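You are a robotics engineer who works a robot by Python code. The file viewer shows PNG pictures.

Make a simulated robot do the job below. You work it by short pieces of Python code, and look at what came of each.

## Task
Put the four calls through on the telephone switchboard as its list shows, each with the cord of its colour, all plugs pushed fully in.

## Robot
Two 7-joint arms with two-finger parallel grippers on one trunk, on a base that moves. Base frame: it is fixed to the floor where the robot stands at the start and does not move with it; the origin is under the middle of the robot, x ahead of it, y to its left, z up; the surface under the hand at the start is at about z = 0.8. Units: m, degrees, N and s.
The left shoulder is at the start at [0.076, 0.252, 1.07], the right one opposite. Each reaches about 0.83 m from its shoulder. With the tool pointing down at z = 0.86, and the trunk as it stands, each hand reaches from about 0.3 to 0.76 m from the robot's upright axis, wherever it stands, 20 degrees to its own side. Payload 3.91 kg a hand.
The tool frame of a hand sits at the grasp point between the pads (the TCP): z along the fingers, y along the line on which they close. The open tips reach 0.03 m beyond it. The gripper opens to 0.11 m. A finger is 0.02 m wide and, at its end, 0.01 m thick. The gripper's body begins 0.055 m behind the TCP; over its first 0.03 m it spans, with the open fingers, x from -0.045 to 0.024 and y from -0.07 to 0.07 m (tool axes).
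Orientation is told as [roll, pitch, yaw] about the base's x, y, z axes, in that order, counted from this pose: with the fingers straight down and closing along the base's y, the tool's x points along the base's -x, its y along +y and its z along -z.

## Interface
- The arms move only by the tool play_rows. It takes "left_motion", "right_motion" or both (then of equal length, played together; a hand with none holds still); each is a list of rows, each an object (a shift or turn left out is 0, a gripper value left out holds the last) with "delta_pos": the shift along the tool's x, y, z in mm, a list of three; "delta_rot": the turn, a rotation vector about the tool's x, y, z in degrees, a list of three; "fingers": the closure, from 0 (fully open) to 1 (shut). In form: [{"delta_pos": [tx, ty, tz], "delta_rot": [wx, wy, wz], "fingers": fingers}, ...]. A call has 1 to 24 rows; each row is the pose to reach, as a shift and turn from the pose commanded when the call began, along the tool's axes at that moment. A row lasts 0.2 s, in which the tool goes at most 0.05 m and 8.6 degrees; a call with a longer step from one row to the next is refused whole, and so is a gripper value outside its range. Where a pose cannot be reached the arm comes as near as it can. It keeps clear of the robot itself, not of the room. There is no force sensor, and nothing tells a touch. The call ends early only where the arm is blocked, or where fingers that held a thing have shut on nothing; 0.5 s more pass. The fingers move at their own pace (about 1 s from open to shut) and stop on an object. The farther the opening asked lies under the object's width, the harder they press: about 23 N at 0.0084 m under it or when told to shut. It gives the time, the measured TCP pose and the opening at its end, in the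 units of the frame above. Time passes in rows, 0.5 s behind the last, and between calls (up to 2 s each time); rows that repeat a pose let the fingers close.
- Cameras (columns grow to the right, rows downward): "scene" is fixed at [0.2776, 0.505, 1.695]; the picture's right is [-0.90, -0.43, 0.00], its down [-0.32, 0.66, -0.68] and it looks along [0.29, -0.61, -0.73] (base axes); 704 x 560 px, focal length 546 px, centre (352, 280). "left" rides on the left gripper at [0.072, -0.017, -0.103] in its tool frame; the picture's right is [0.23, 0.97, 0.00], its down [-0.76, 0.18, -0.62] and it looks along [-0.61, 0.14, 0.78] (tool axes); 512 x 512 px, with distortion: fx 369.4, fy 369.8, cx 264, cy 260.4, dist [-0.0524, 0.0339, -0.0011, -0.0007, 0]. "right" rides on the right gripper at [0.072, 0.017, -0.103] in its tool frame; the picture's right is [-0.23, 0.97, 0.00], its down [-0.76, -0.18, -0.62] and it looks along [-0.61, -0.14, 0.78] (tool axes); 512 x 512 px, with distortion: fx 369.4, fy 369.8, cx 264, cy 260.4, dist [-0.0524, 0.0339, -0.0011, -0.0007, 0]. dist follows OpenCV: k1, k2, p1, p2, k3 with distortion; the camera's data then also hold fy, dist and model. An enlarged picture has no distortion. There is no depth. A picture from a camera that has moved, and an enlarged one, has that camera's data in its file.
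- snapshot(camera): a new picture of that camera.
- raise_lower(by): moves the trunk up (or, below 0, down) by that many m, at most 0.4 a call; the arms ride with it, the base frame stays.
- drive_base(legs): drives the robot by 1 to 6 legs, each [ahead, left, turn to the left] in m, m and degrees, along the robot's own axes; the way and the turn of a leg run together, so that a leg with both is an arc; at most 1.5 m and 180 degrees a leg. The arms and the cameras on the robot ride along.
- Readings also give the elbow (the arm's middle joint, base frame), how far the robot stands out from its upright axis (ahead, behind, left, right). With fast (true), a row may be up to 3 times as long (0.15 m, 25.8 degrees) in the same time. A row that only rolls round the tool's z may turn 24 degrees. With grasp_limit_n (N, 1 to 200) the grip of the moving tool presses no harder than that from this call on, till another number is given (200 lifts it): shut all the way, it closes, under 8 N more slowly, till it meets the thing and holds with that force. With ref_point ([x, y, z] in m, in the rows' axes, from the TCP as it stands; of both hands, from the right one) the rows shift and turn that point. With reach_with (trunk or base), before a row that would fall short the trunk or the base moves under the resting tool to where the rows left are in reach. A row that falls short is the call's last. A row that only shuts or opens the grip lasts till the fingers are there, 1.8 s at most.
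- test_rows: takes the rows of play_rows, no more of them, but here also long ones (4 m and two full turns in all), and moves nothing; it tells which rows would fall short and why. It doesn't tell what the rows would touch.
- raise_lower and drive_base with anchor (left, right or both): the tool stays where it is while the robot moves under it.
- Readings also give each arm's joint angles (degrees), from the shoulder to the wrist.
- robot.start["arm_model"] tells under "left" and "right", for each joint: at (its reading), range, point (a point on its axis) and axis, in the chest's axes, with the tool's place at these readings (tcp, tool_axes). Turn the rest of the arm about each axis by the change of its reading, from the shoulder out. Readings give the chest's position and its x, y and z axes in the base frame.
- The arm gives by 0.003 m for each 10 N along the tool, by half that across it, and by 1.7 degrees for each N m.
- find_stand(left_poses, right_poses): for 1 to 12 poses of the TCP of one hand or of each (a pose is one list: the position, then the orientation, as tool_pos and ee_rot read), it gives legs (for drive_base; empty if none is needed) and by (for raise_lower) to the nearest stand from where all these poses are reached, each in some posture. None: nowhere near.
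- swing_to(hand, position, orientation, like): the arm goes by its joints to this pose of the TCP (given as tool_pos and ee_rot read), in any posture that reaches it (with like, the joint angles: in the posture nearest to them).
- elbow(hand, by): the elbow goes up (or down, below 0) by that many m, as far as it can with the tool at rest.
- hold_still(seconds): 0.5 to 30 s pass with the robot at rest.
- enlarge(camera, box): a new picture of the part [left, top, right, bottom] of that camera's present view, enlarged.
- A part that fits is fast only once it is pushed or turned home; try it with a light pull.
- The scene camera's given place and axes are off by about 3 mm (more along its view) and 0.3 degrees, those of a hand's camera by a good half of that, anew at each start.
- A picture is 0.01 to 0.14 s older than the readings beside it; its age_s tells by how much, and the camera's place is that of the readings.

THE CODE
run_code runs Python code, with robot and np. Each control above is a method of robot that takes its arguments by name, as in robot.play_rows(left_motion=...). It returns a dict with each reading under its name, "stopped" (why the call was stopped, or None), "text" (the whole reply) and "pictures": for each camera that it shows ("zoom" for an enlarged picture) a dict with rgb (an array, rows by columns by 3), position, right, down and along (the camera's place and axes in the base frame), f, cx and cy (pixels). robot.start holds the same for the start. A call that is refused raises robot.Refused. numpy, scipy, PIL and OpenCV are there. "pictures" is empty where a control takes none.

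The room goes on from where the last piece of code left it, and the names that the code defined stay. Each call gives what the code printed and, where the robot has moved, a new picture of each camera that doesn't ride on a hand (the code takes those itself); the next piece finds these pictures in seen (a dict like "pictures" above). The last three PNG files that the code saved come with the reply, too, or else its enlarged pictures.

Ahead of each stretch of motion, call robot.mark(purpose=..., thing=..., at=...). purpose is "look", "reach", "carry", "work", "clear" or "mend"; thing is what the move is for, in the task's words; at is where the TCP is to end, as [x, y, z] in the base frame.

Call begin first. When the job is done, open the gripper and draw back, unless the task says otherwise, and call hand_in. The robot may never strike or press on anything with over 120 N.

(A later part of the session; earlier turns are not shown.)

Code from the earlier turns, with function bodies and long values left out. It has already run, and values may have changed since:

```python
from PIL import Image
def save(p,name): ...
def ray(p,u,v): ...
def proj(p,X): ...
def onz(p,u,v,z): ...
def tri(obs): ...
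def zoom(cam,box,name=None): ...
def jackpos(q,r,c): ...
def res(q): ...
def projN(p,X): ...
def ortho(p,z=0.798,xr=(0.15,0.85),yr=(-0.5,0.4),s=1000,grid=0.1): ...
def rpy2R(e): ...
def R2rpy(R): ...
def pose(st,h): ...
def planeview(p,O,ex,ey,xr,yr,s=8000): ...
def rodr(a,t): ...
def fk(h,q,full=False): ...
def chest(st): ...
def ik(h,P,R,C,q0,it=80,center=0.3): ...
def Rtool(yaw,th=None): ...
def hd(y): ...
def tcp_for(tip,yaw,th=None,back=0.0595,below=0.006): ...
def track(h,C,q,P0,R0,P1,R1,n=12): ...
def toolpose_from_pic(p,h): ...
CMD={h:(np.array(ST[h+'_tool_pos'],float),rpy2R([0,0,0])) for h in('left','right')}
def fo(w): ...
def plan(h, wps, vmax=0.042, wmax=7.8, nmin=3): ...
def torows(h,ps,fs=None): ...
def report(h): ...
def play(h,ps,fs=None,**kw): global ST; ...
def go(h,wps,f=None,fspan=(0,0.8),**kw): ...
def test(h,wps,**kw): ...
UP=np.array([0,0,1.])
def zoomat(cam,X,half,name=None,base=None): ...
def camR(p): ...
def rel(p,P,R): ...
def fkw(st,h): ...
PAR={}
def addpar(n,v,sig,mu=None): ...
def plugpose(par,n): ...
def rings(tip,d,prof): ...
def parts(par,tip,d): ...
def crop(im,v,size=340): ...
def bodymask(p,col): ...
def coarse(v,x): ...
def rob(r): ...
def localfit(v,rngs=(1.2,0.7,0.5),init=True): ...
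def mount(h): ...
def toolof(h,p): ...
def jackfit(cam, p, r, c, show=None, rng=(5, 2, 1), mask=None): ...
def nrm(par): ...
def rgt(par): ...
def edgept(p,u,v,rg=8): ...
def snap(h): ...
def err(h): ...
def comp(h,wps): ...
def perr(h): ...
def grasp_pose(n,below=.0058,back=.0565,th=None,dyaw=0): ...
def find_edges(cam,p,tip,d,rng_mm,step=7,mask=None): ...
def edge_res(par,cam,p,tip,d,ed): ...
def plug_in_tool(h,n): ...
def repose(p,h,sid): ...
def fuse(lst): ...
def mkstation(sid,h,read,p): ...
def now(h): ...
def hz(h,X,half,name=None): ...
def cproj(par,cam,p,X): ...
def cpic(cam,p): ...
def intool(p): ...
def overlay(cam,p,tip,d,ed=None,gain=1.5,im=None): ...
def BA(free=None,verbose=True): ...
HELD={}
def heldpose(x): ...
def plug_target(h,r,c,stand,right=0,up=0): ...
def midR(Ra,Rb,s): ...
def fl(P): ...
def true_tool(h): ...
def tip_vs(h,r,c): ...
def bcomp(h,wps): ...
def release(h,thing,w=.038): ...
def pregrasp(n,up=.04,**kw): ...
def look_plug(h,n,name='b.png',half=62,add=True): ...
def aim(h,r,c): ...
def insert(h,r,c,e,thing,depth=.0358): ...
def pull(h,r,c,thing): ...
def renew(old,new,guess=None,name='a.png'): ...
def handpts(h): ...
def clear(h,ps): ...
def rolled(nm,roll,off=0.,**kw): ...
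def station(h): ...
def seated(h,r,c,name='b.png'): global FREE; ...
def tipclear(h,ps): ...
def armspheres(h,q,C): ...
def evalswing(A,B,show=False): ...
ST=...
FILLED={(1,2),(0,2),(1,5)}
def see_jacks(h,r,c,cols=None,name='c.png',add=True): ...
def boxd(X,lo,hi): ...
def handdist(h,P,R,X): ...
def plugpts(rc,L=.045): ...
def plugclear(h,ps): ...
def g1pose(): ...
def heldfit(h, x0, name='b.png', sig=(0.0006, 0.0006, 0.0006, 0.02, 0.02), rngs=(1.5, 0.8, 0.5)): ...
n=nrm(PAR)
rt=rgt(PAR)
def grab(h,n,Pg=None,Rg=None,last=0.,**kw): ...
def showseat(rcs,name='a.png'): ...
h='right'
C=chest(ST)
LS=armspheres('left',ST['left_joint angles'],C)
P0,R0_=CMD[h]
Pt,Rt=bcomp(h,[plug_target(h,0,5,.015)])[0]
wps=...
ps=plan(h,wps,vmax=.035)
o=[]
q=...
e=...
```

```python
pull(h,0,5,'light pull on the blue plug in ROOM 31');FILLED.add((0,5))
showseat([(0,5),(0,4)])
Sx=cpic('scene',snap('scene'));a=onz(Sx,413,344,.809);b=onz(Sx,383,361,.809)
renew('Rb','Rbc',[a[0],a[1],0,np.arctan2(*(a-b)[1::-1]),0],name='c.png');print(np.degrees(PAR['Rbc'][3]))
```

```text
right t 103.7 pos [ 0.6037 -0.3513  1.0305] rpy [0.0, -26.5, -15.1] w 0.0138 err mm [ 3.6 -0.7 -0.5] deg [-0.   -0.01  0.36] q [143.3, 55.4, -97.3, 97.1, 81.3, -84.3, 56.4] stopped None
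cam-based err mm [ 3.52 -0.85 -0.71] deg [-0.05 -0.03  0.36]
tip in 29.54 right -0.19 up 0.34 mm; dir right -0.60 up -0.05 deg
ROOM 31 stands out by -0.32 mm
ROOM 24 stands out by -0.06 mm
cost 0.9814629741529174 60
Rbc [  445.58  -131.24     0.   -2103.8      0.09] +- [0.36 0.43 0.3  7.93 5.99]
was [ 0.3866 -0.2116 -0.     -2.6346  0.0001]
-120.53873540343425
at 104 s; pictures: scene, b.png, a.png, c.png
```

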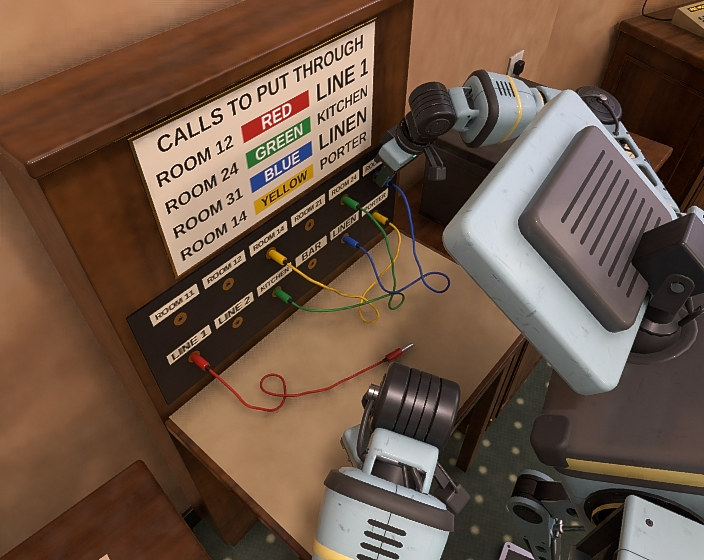

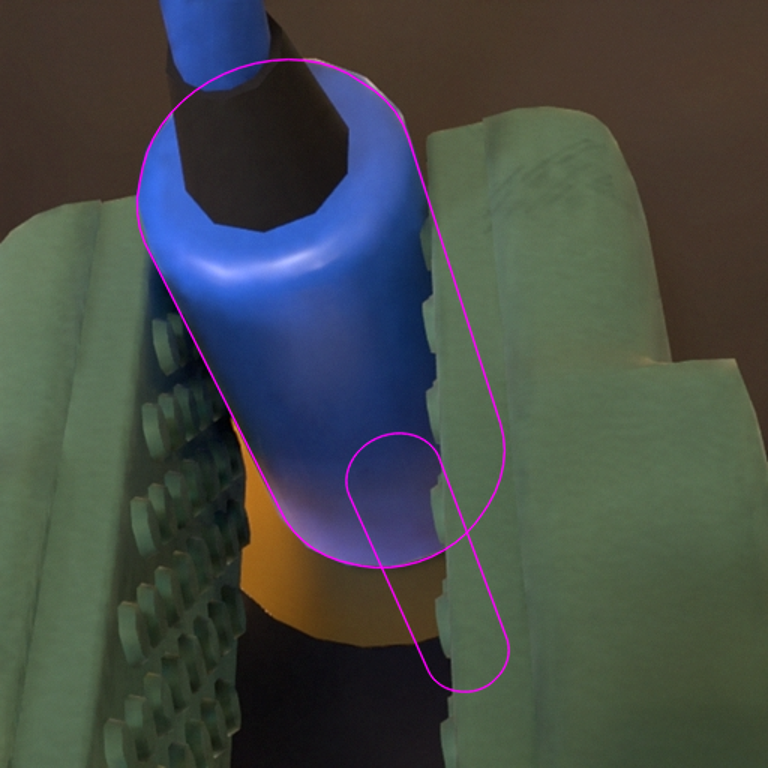

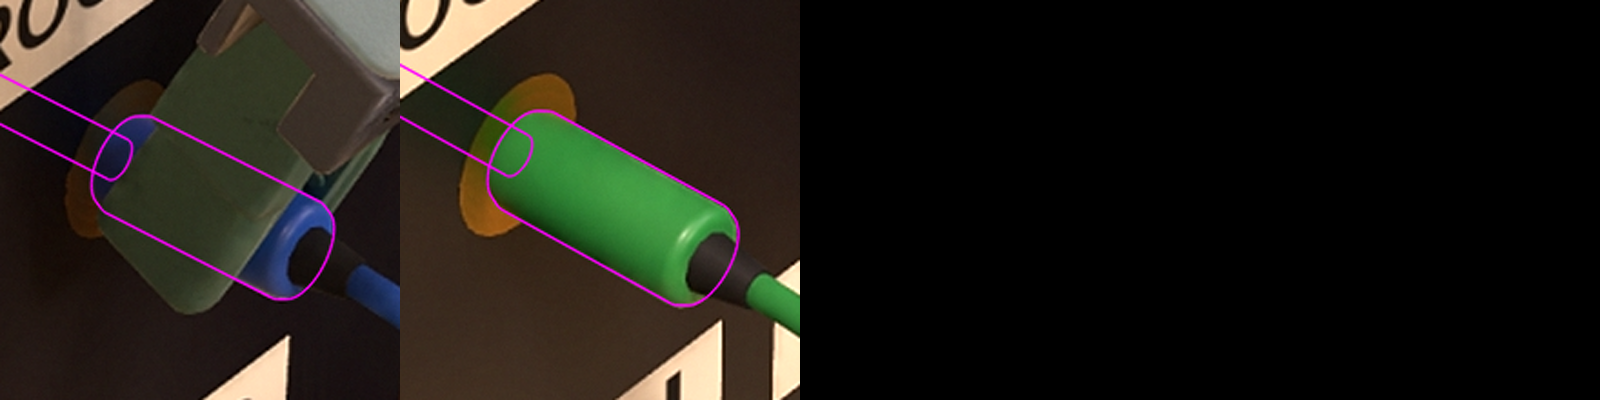

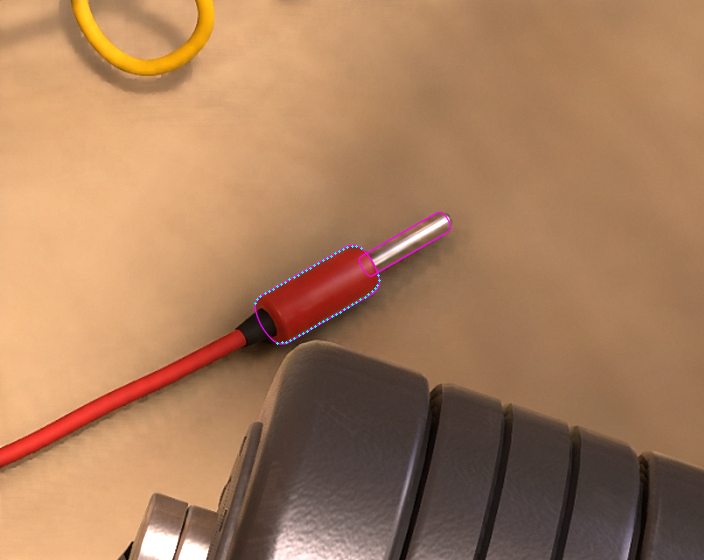

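```python
P,R=CMD[h];wps=[(P+.035*UP-.025*n,R),(np.array([.47,-.345,1.11]),Rtool(-15,22))];test(h,wps)
release(h,'blue plug in ROOM 31',w=.038)
go(h,wps,vmax=.036,f=0.,fspan=(.35,1.))
h='left'
Pp,Rp=pregrasp('Rbc',back=.057);P,R=CMD[h]
wps=bcomp(h,[(Pp+.055*UP+[-.005,.025,0],midR(R,Rp,.94)),(Pp,Rp)]);test(h,wps,vmax=.038);plugclear(h,plan(h,wps))
robot.mark(purpose='reach',thing='second plug of the red cord',at=fl(grasp_pose('Rbc')[0]))
go(h,wps,vmax=.038)
print('fk err',(fkw(ST,h)[0]-CMD[h][0])*1000)
if not ST['stopped']: look_plug(h,'Rbc')
```

```text
6 rows
every row is in reach
right t 104.5 pos [ 0.6004 -0.3516  1.031 ] rpy [0.0, -26.5, -15.6] w 0.0381 err mm [ 0.3 -1.  -0. ] deg [-0.   -0.01 -0.14] q [143.3, 55.6, -97.3, 97.3, 81.2, -84.4, 56.9] stopped None
right t 106.3 pos [ 0.4705 -0.3463  1.1094] rpy [0.0, -22.3, -14.8] w 0.1097 err mm [ 0.5 -1.3 -0.6] deg [-0.08 -0.29  0.2 ] q [155.2, 65.1, -89.9, 114.3, 95.4, -102.1, 63.0] stopped None
14 rows
every row is in reach
plug clearance [344, 317, 285, 255, 221, 188, 159, 135, 117, 102, 84, 81, 71]
left t 109.6 pos [ 0.4778 -0.074   0.8725] rpy [0.0, -27.0, -120.3] w 0.0362 err mm [-2.2 -0.4 -0. ] deg [ 0.   -0.    0.24] q [104.3, 8.9, -71.3, 84.8, 91.2, -85.6, -48.0] stopped None
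fk err [-0.59    0.8497 -1.627 ]
cam-based err mm [-0.86  0.07 -0.26] deg [-0.02  0.06  0.14]
local [ 0.4458 -0.1317  0.     -2.1082  0.0026] before [ 0.4456 -0.1312  0.     -2.1038  0.0001]
cost 5.0142426332845895 159
Rbc [  445.44  -131.38    -0.08 -2108.08     3.03] +- [0.21 0.37 0.27 2.64 4.92]
sl109.6 [-0.35 -0.18 -0.07  0.15 -0.22 -0.09] +- [0.22 0.26 0.37 0.76 0.76 0.8 ]
at 110 s; pictures: scene, a.png, b.png
```

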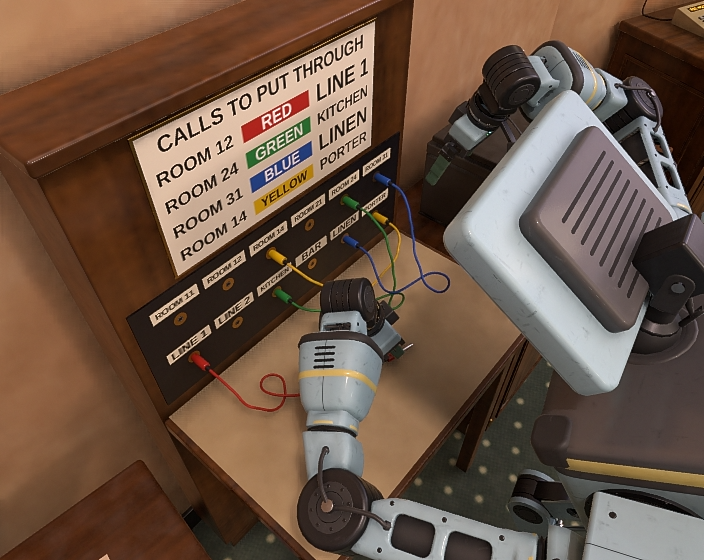

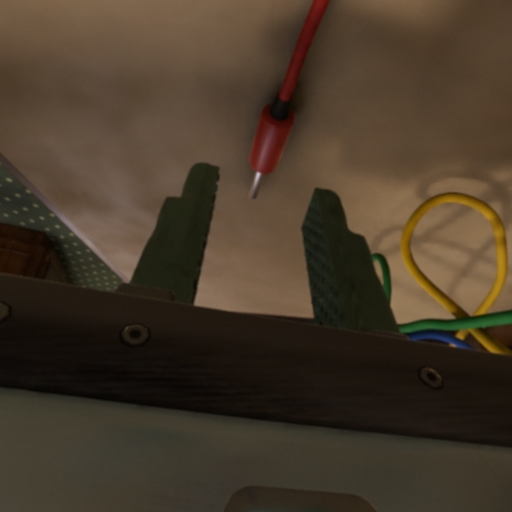

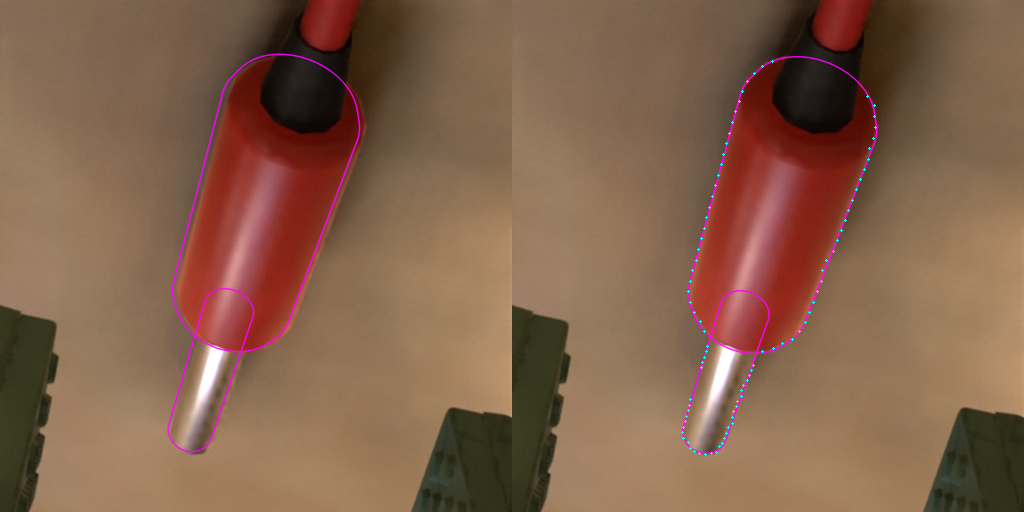

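```python
grab(h,'Rbc',back=.0575,below=.0067)
P0,R0_=CMD[h];Pt,Rt=bcomp(h,[plug_target(h,0,1,.015)])[0]
wps=[(P0+.045*UP+[0,.005,0],midR(R0_,Rt,.04)),(np.array([.53,.03,.98]),midR(R0_,Rt,.58)),(Pt-.035*n,midR(R0_,Rt,.98)),(Pt,Rt)]
ps=plan(h,wps,vmax=.033);tipclear(h,ps);plugclear(h,ps);test(h,wps,vmax=.033)
```

```text
left t 111.2 pos [ 0.4785 -0.0787  0.8311] rpy [-0.1, -26.9, -120.8] w 0.0132 err mm [ 0.6 -0.3 -0.4] deg [0.11 0.08 0.08] q [100.7, 8.3, -73.2, 83.0, 88.2, -82.9, -50.7] stopped None
cam-based err mm [-0.19  0.18 -0.32] deg [0.   0.08 0.01]
corner back 58.0 below 6.8 tip [-45.0192  -0.3702  48.6885] dir [-0.8925  0.0023  0.4511]
held tip mm [-44.46  -0.17  48.37] pitch,yaw [26.79 -0.16] | prior [-45.02   0.    48.69] [26.81  0.  ]
tip clearance [238. 236. 230. 222. 212. 202. 190. 178. 165. 151. 135. 117.  97.  76.
  53.  28.  15.]
plug clearance [68, 77, 89, 92, 93, 91, 97, 108, 118, 121, 125, 124, 122, 111, 99, 88, 83]
17 rows
every row is in reach
at 111 s; pictures: scene, b.png, a.png
```

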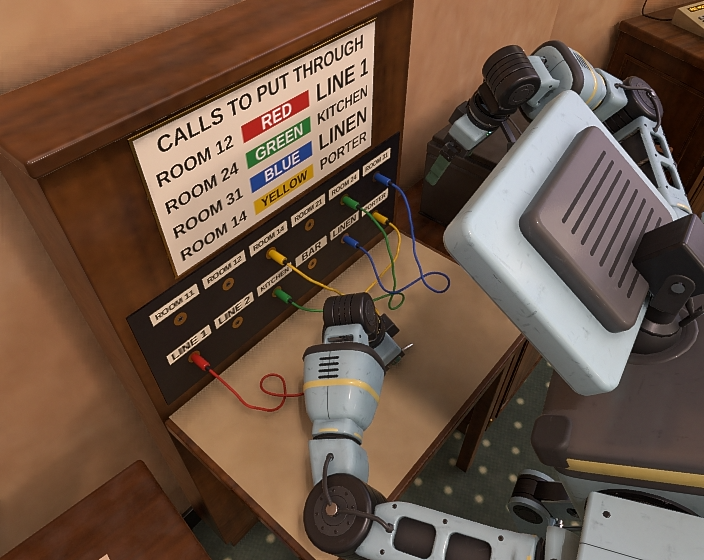

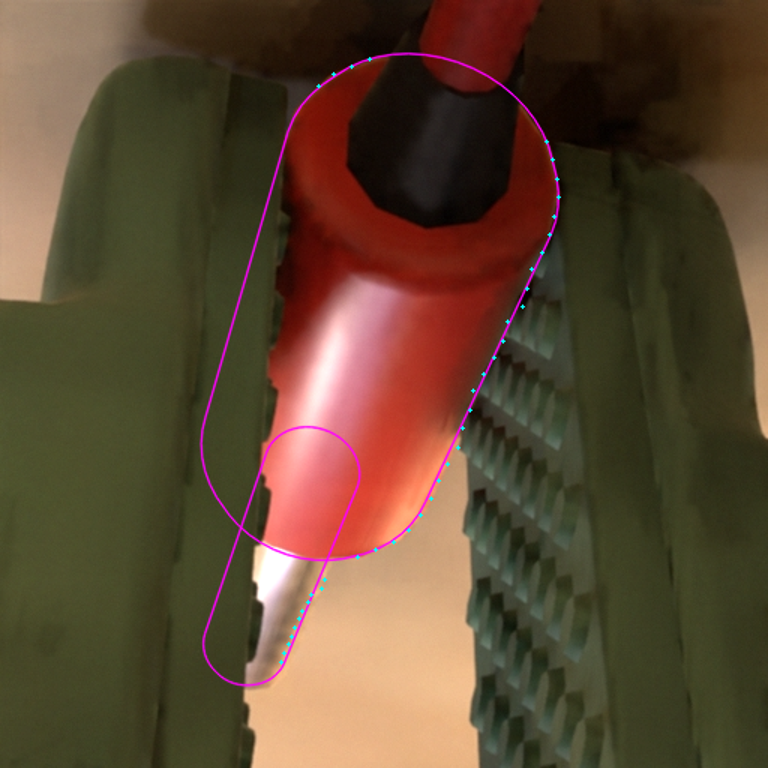

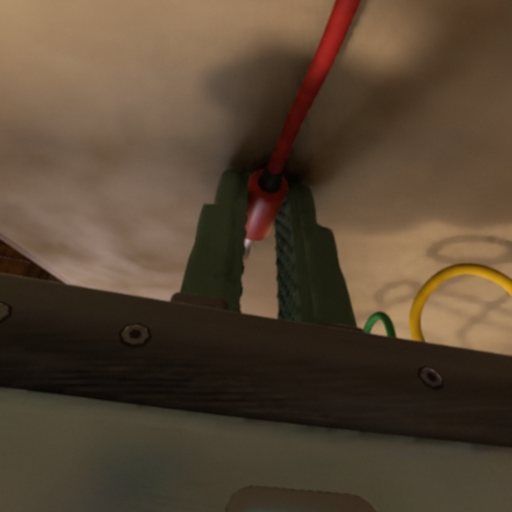

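```python
robot.mark(purpose='carry',thing='red plug to the ROOM 12 jack',at=fl(plug_target(h,0,1,.015)[0]))
go(h,wps,vmax=.033)
if not ST['stopped']: e=aim(h,0,1)
```

```text
left t 115.1 pos [0.6629 0.0469 1.0292] rpy [0.4, -26.9, -15.1] w 0.0136 err mm [-0.  -0.1 -0. ] deg [ 0.32 -0.19  0.08] q [124.1, 13.0, -69.3, 72.5, 67.0, -91.1, 40.4] stopped None
cam-based err mm [-0.14  0.13 -0.33] deg [ 0.34 -0.15  0.03]
held tip mm [-44.47  -0.19  48.38] pitch,yaw [26.83 -0.24] | prior [-44.46  -0.17  48.37] [26.79 -0.16]
jack ROOM 11 offset mm (right,up,radius) [-0.14 -0.36 12.17] 120
jack ROOM 12 offset mm (right,up,radius) [-0.04  0.01 12.17] 37
cost 1.0709298693858502 10
sl115.1 [-0.06  0.11  0.01 -0.1  -0.03  0.4 ] +- [0.2  0.19 0.38 0.77 0.77 0.75]
tip in -14.80 right -0.00 up 0.25 mm; dir right -0.02 up 0.06 deg
tip in -14.79 right 0.02 up 0.24 mm; dir right 0.05 up 0.02 deg
at 115 s; pictures: scene, a.png, b.png, c.png
```

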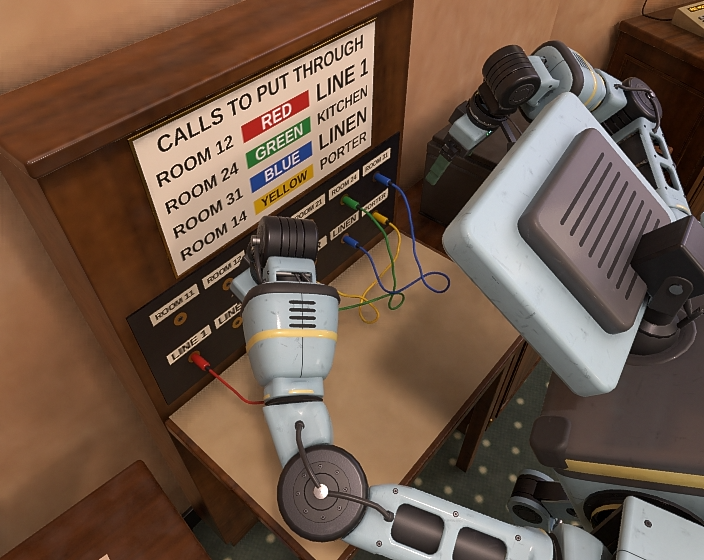

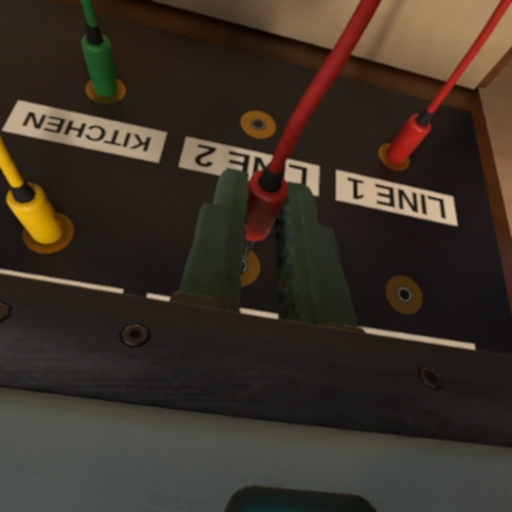

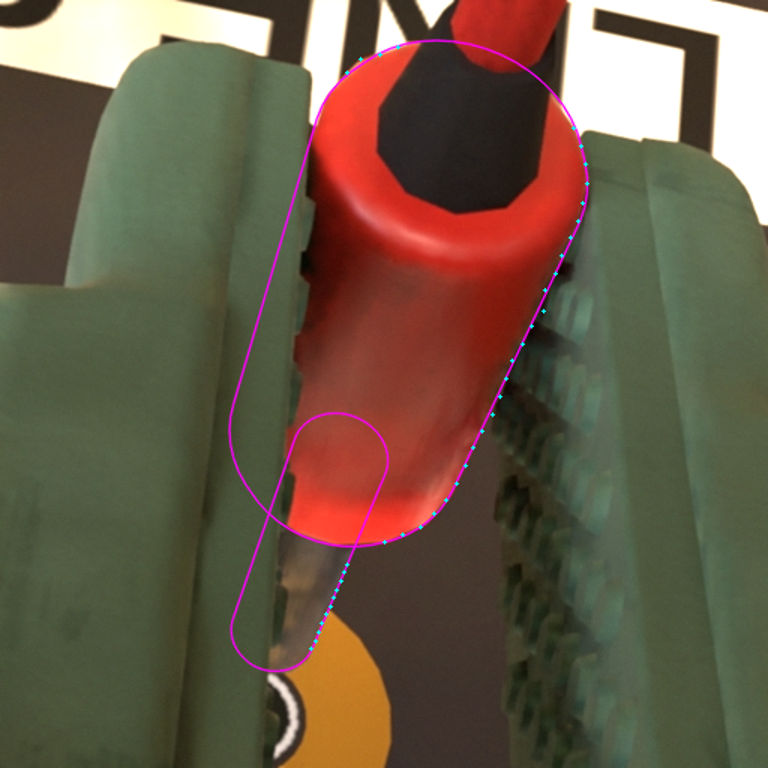

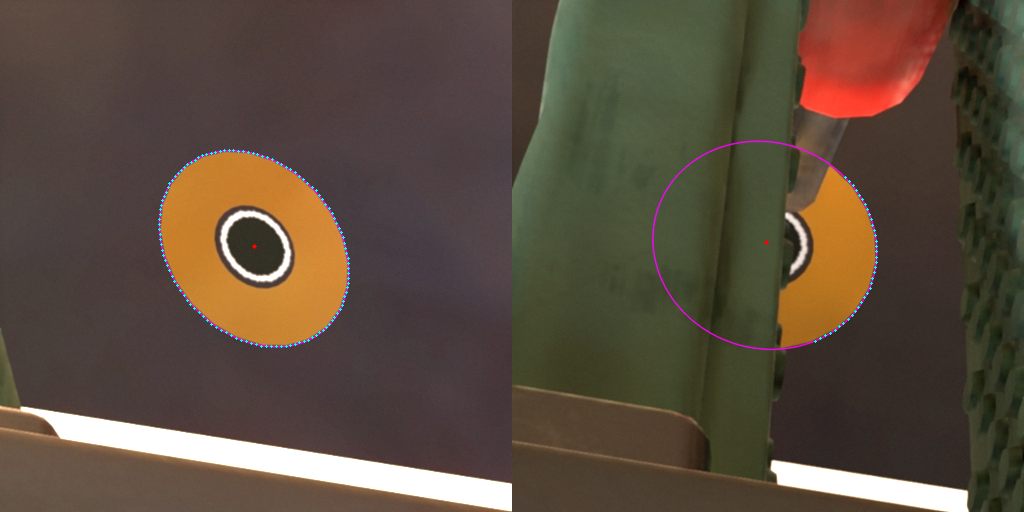

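```python
insert(h,0,1,e-.0003*UP,'push the red plug into ROOM 12',depth=.036)
```

```text
left t 117.1 pos [0.7049 0.0351 1.03  ] rpy [0.1, -25.8, -15.2] w 0.0136 err mm [-7.1  1.4  0.7] deg [ 0.35  0.94 -0.16] q [126.0, 4.5, -69.0, 52.9, 66.6, -87.4, 30.3] stopped None
cam-based err mm [-7.22  1.29  0.52] deg [ 0.38  0.87 -0.14]
jack ROOM 11 offset mm (right,up,radius) [ 0.59  0.12 12.14] 120
tip in 28.12 right 0.61 up 0.01 mm; dir right 0.21 up -0.98 deg
at 117 s; pictures: scene, c.png, b.png
```

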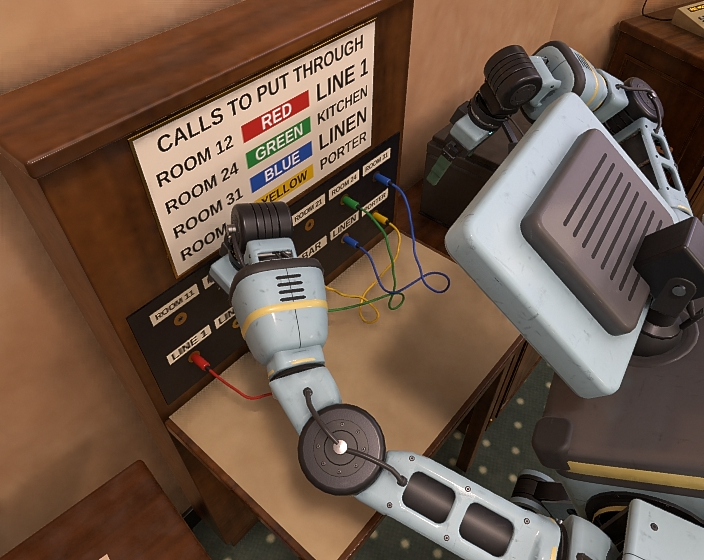

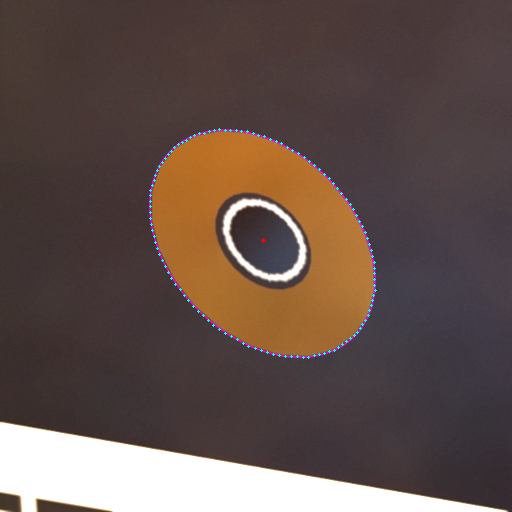

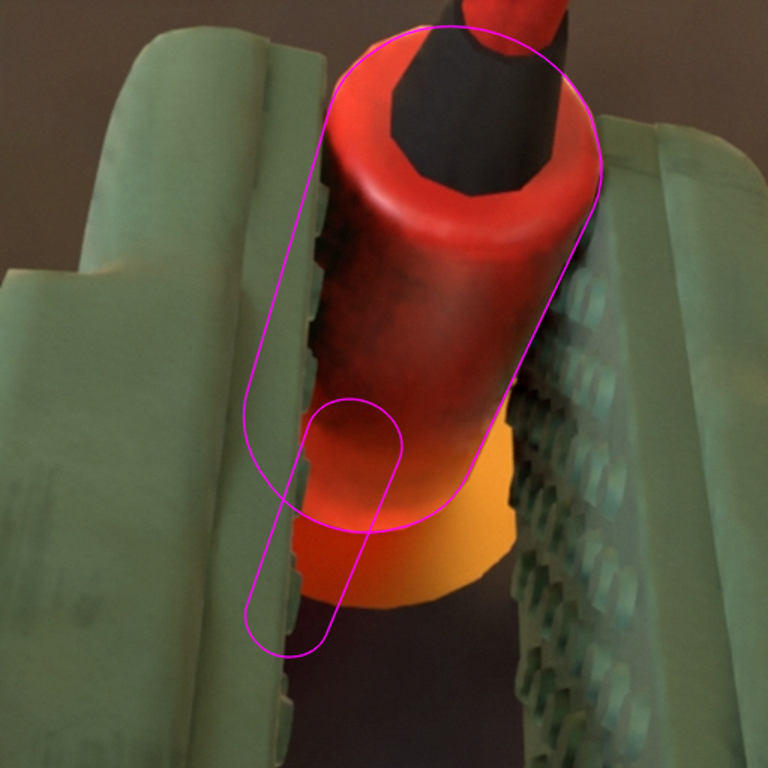

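```python
pull(h,0,1,'light pull on the red plug in ROOM 12');FILLED.add((0,1))
```

```text
left t 117.7 pos [0.7039 0.0353 1.0293] rpy [0.0, -26.9, -14.9] w 0.0136 err mm [ 0.5 -0.7  0. ] deg [-0.03 -0.1   0.1 ] q [125.5, 6.0, -68.9, 56.1, 65.9, -87.3, 32.1] stopped None
cam-based err mm [ 0.64 -0.66 -0.23] deg [ 0.02 -0.08  0.08]
jack ROOM 11 offset mm (right,up,radius) [-0.09 -0.12 12.17] 120
tip in 28.13 right 0.63 up 0.37 mm; dir right -0.01 up 0.04 deg
at 118 s; pictures: scene, c.png, b.png
```

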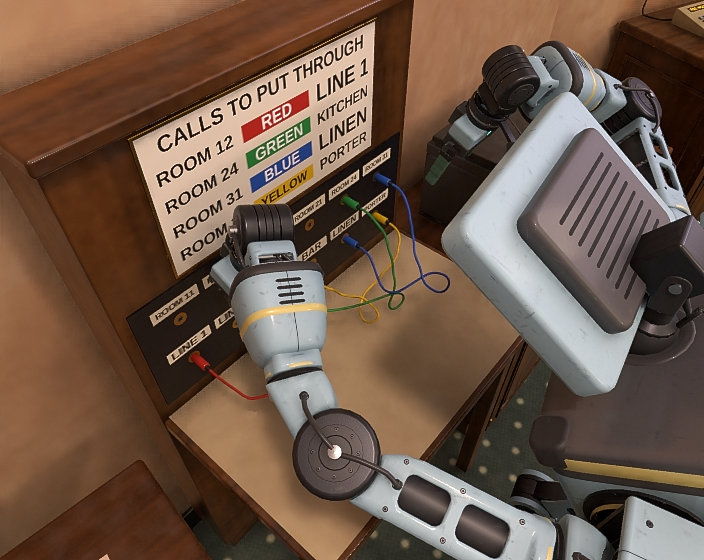

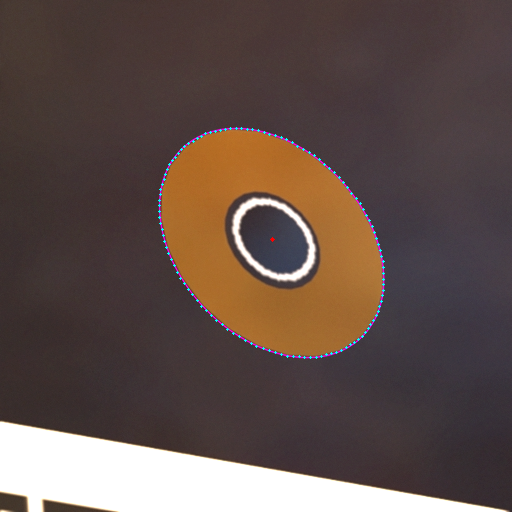

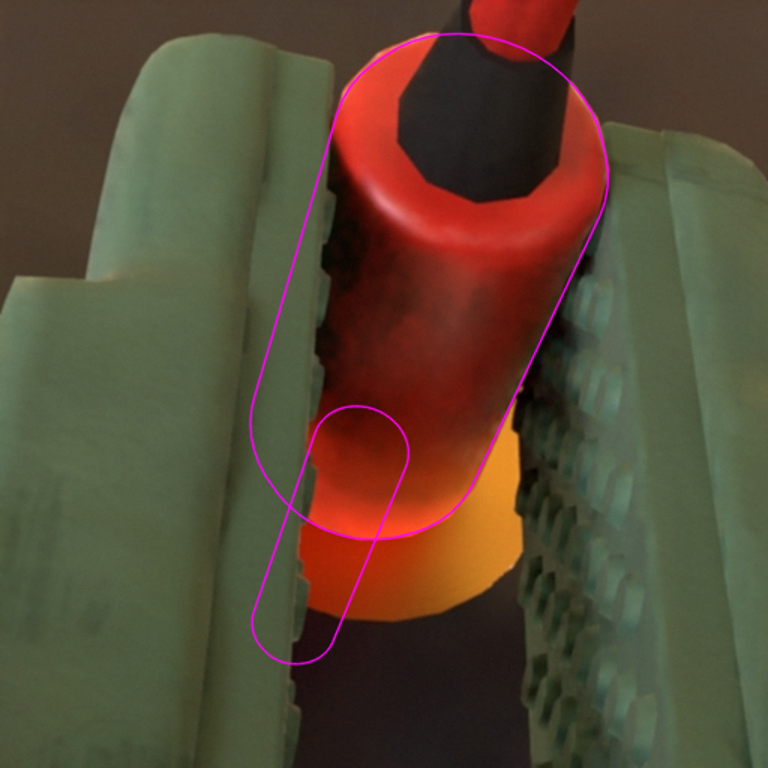

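```python
P,R=CMD[h];wps=[(P+.035*UP-.025*n,R),(np.array([.41,.17,1.08]),Rtool(-15,18))];test(h,wps)
release(h,'red plug in ROOM 12',w=.038)
go(h,wps,vmax=.036,f=0.,fspan=(.25,.9))
showseat(sorted(FILLED))
zoom('scene',[110,10,470,300],'b.png');zoom('scene',[130,140,490,430],'c.png');
```

```text
10 rows
every row is in reach
left t 118.3 pos [0.7026 0.035  1.0296] rpy [0.0, -26.9, -14.9] w 0.0376 err mm [-0.8 -1.   0.3] deg [-0.03 -0.1   0.1 ] q [125.4, 6.0, -68.9, 56.4, 65.9, -87.3, 32.3] stopped None
left t 121.2 pos [0.4113 0.1686 1.0814] rpy [0.0, -18.0, -14.8] w 0.1099 err mm [ 1.3 -1.4  1.4] deg [-0.  -0.   0.2] q [139.9, 46.1, -71.4, 126.2, 102.7, -100.5, 67.8] stopped None
ROOM 12 stands out by 0.30 mm
ROOM 14 stands out by 0.00 mm
ROOM 24 stands out by -0.13 mm
ROOM 31 stands out by -0.15 mm
LINE 1 stands out by 0.18 mm
KITCHEN stands out by 0.03 mm
LINEN stands out by -0.33 mm
PORTER stands out by -0.06 mm
at 121 s; pictures: scene, a.png, b.png, c.png
```

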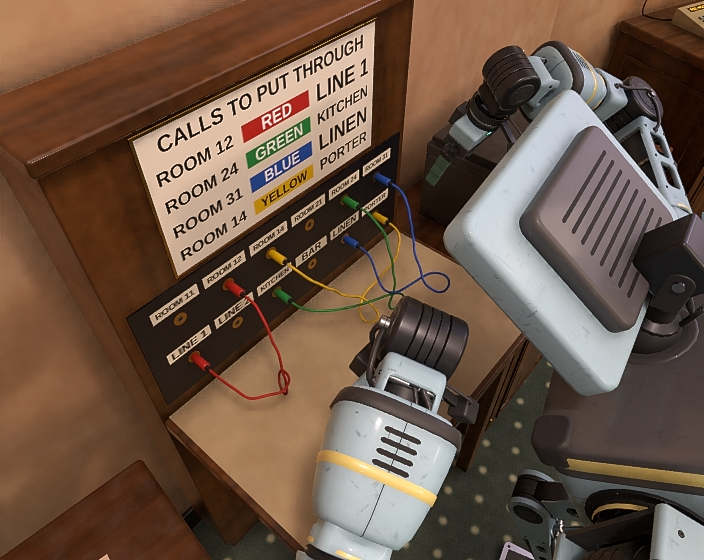

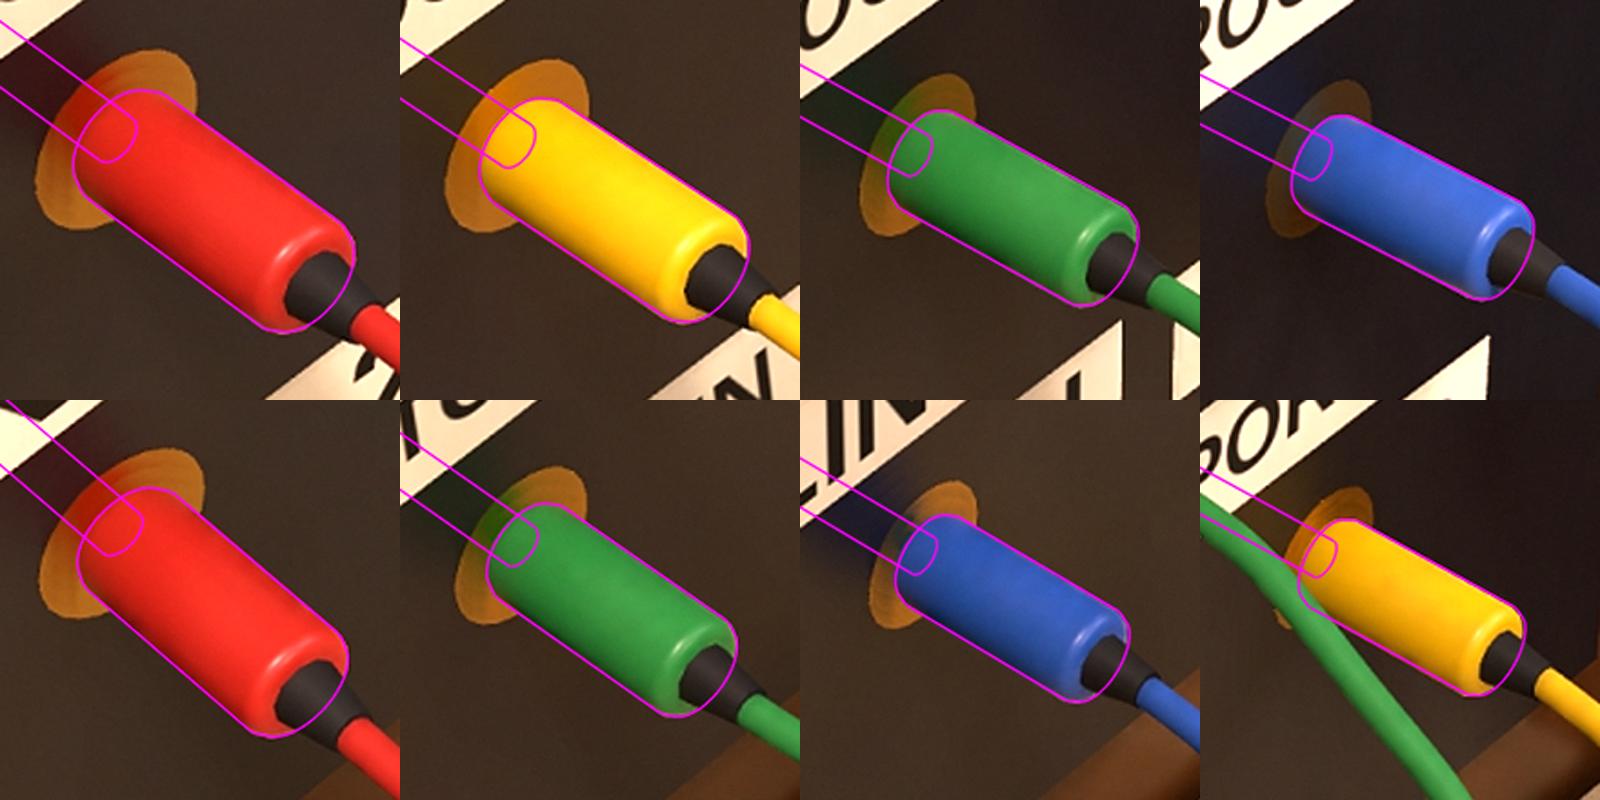

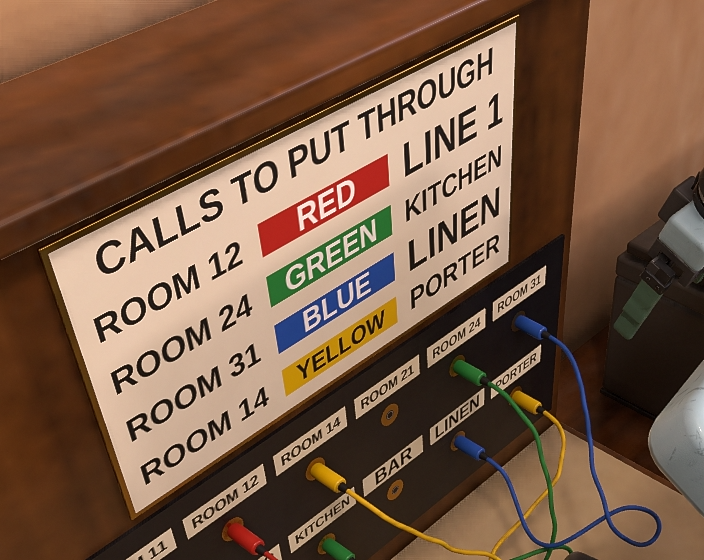

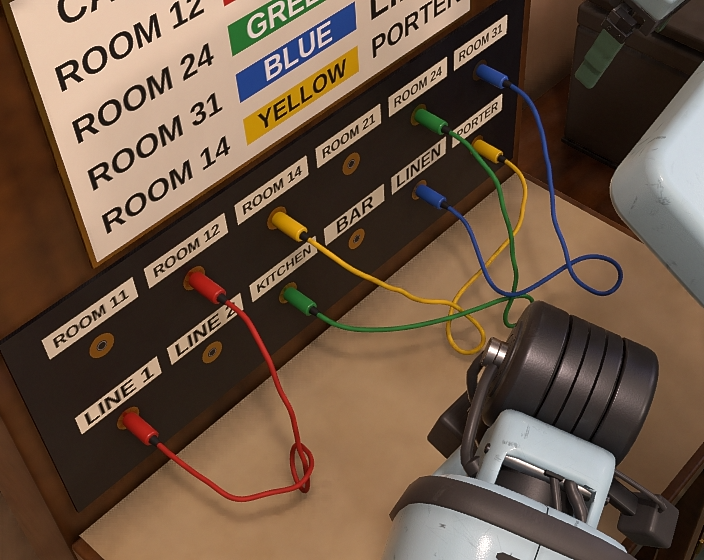

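Request:
hand_in()

```text
Handed in.
```

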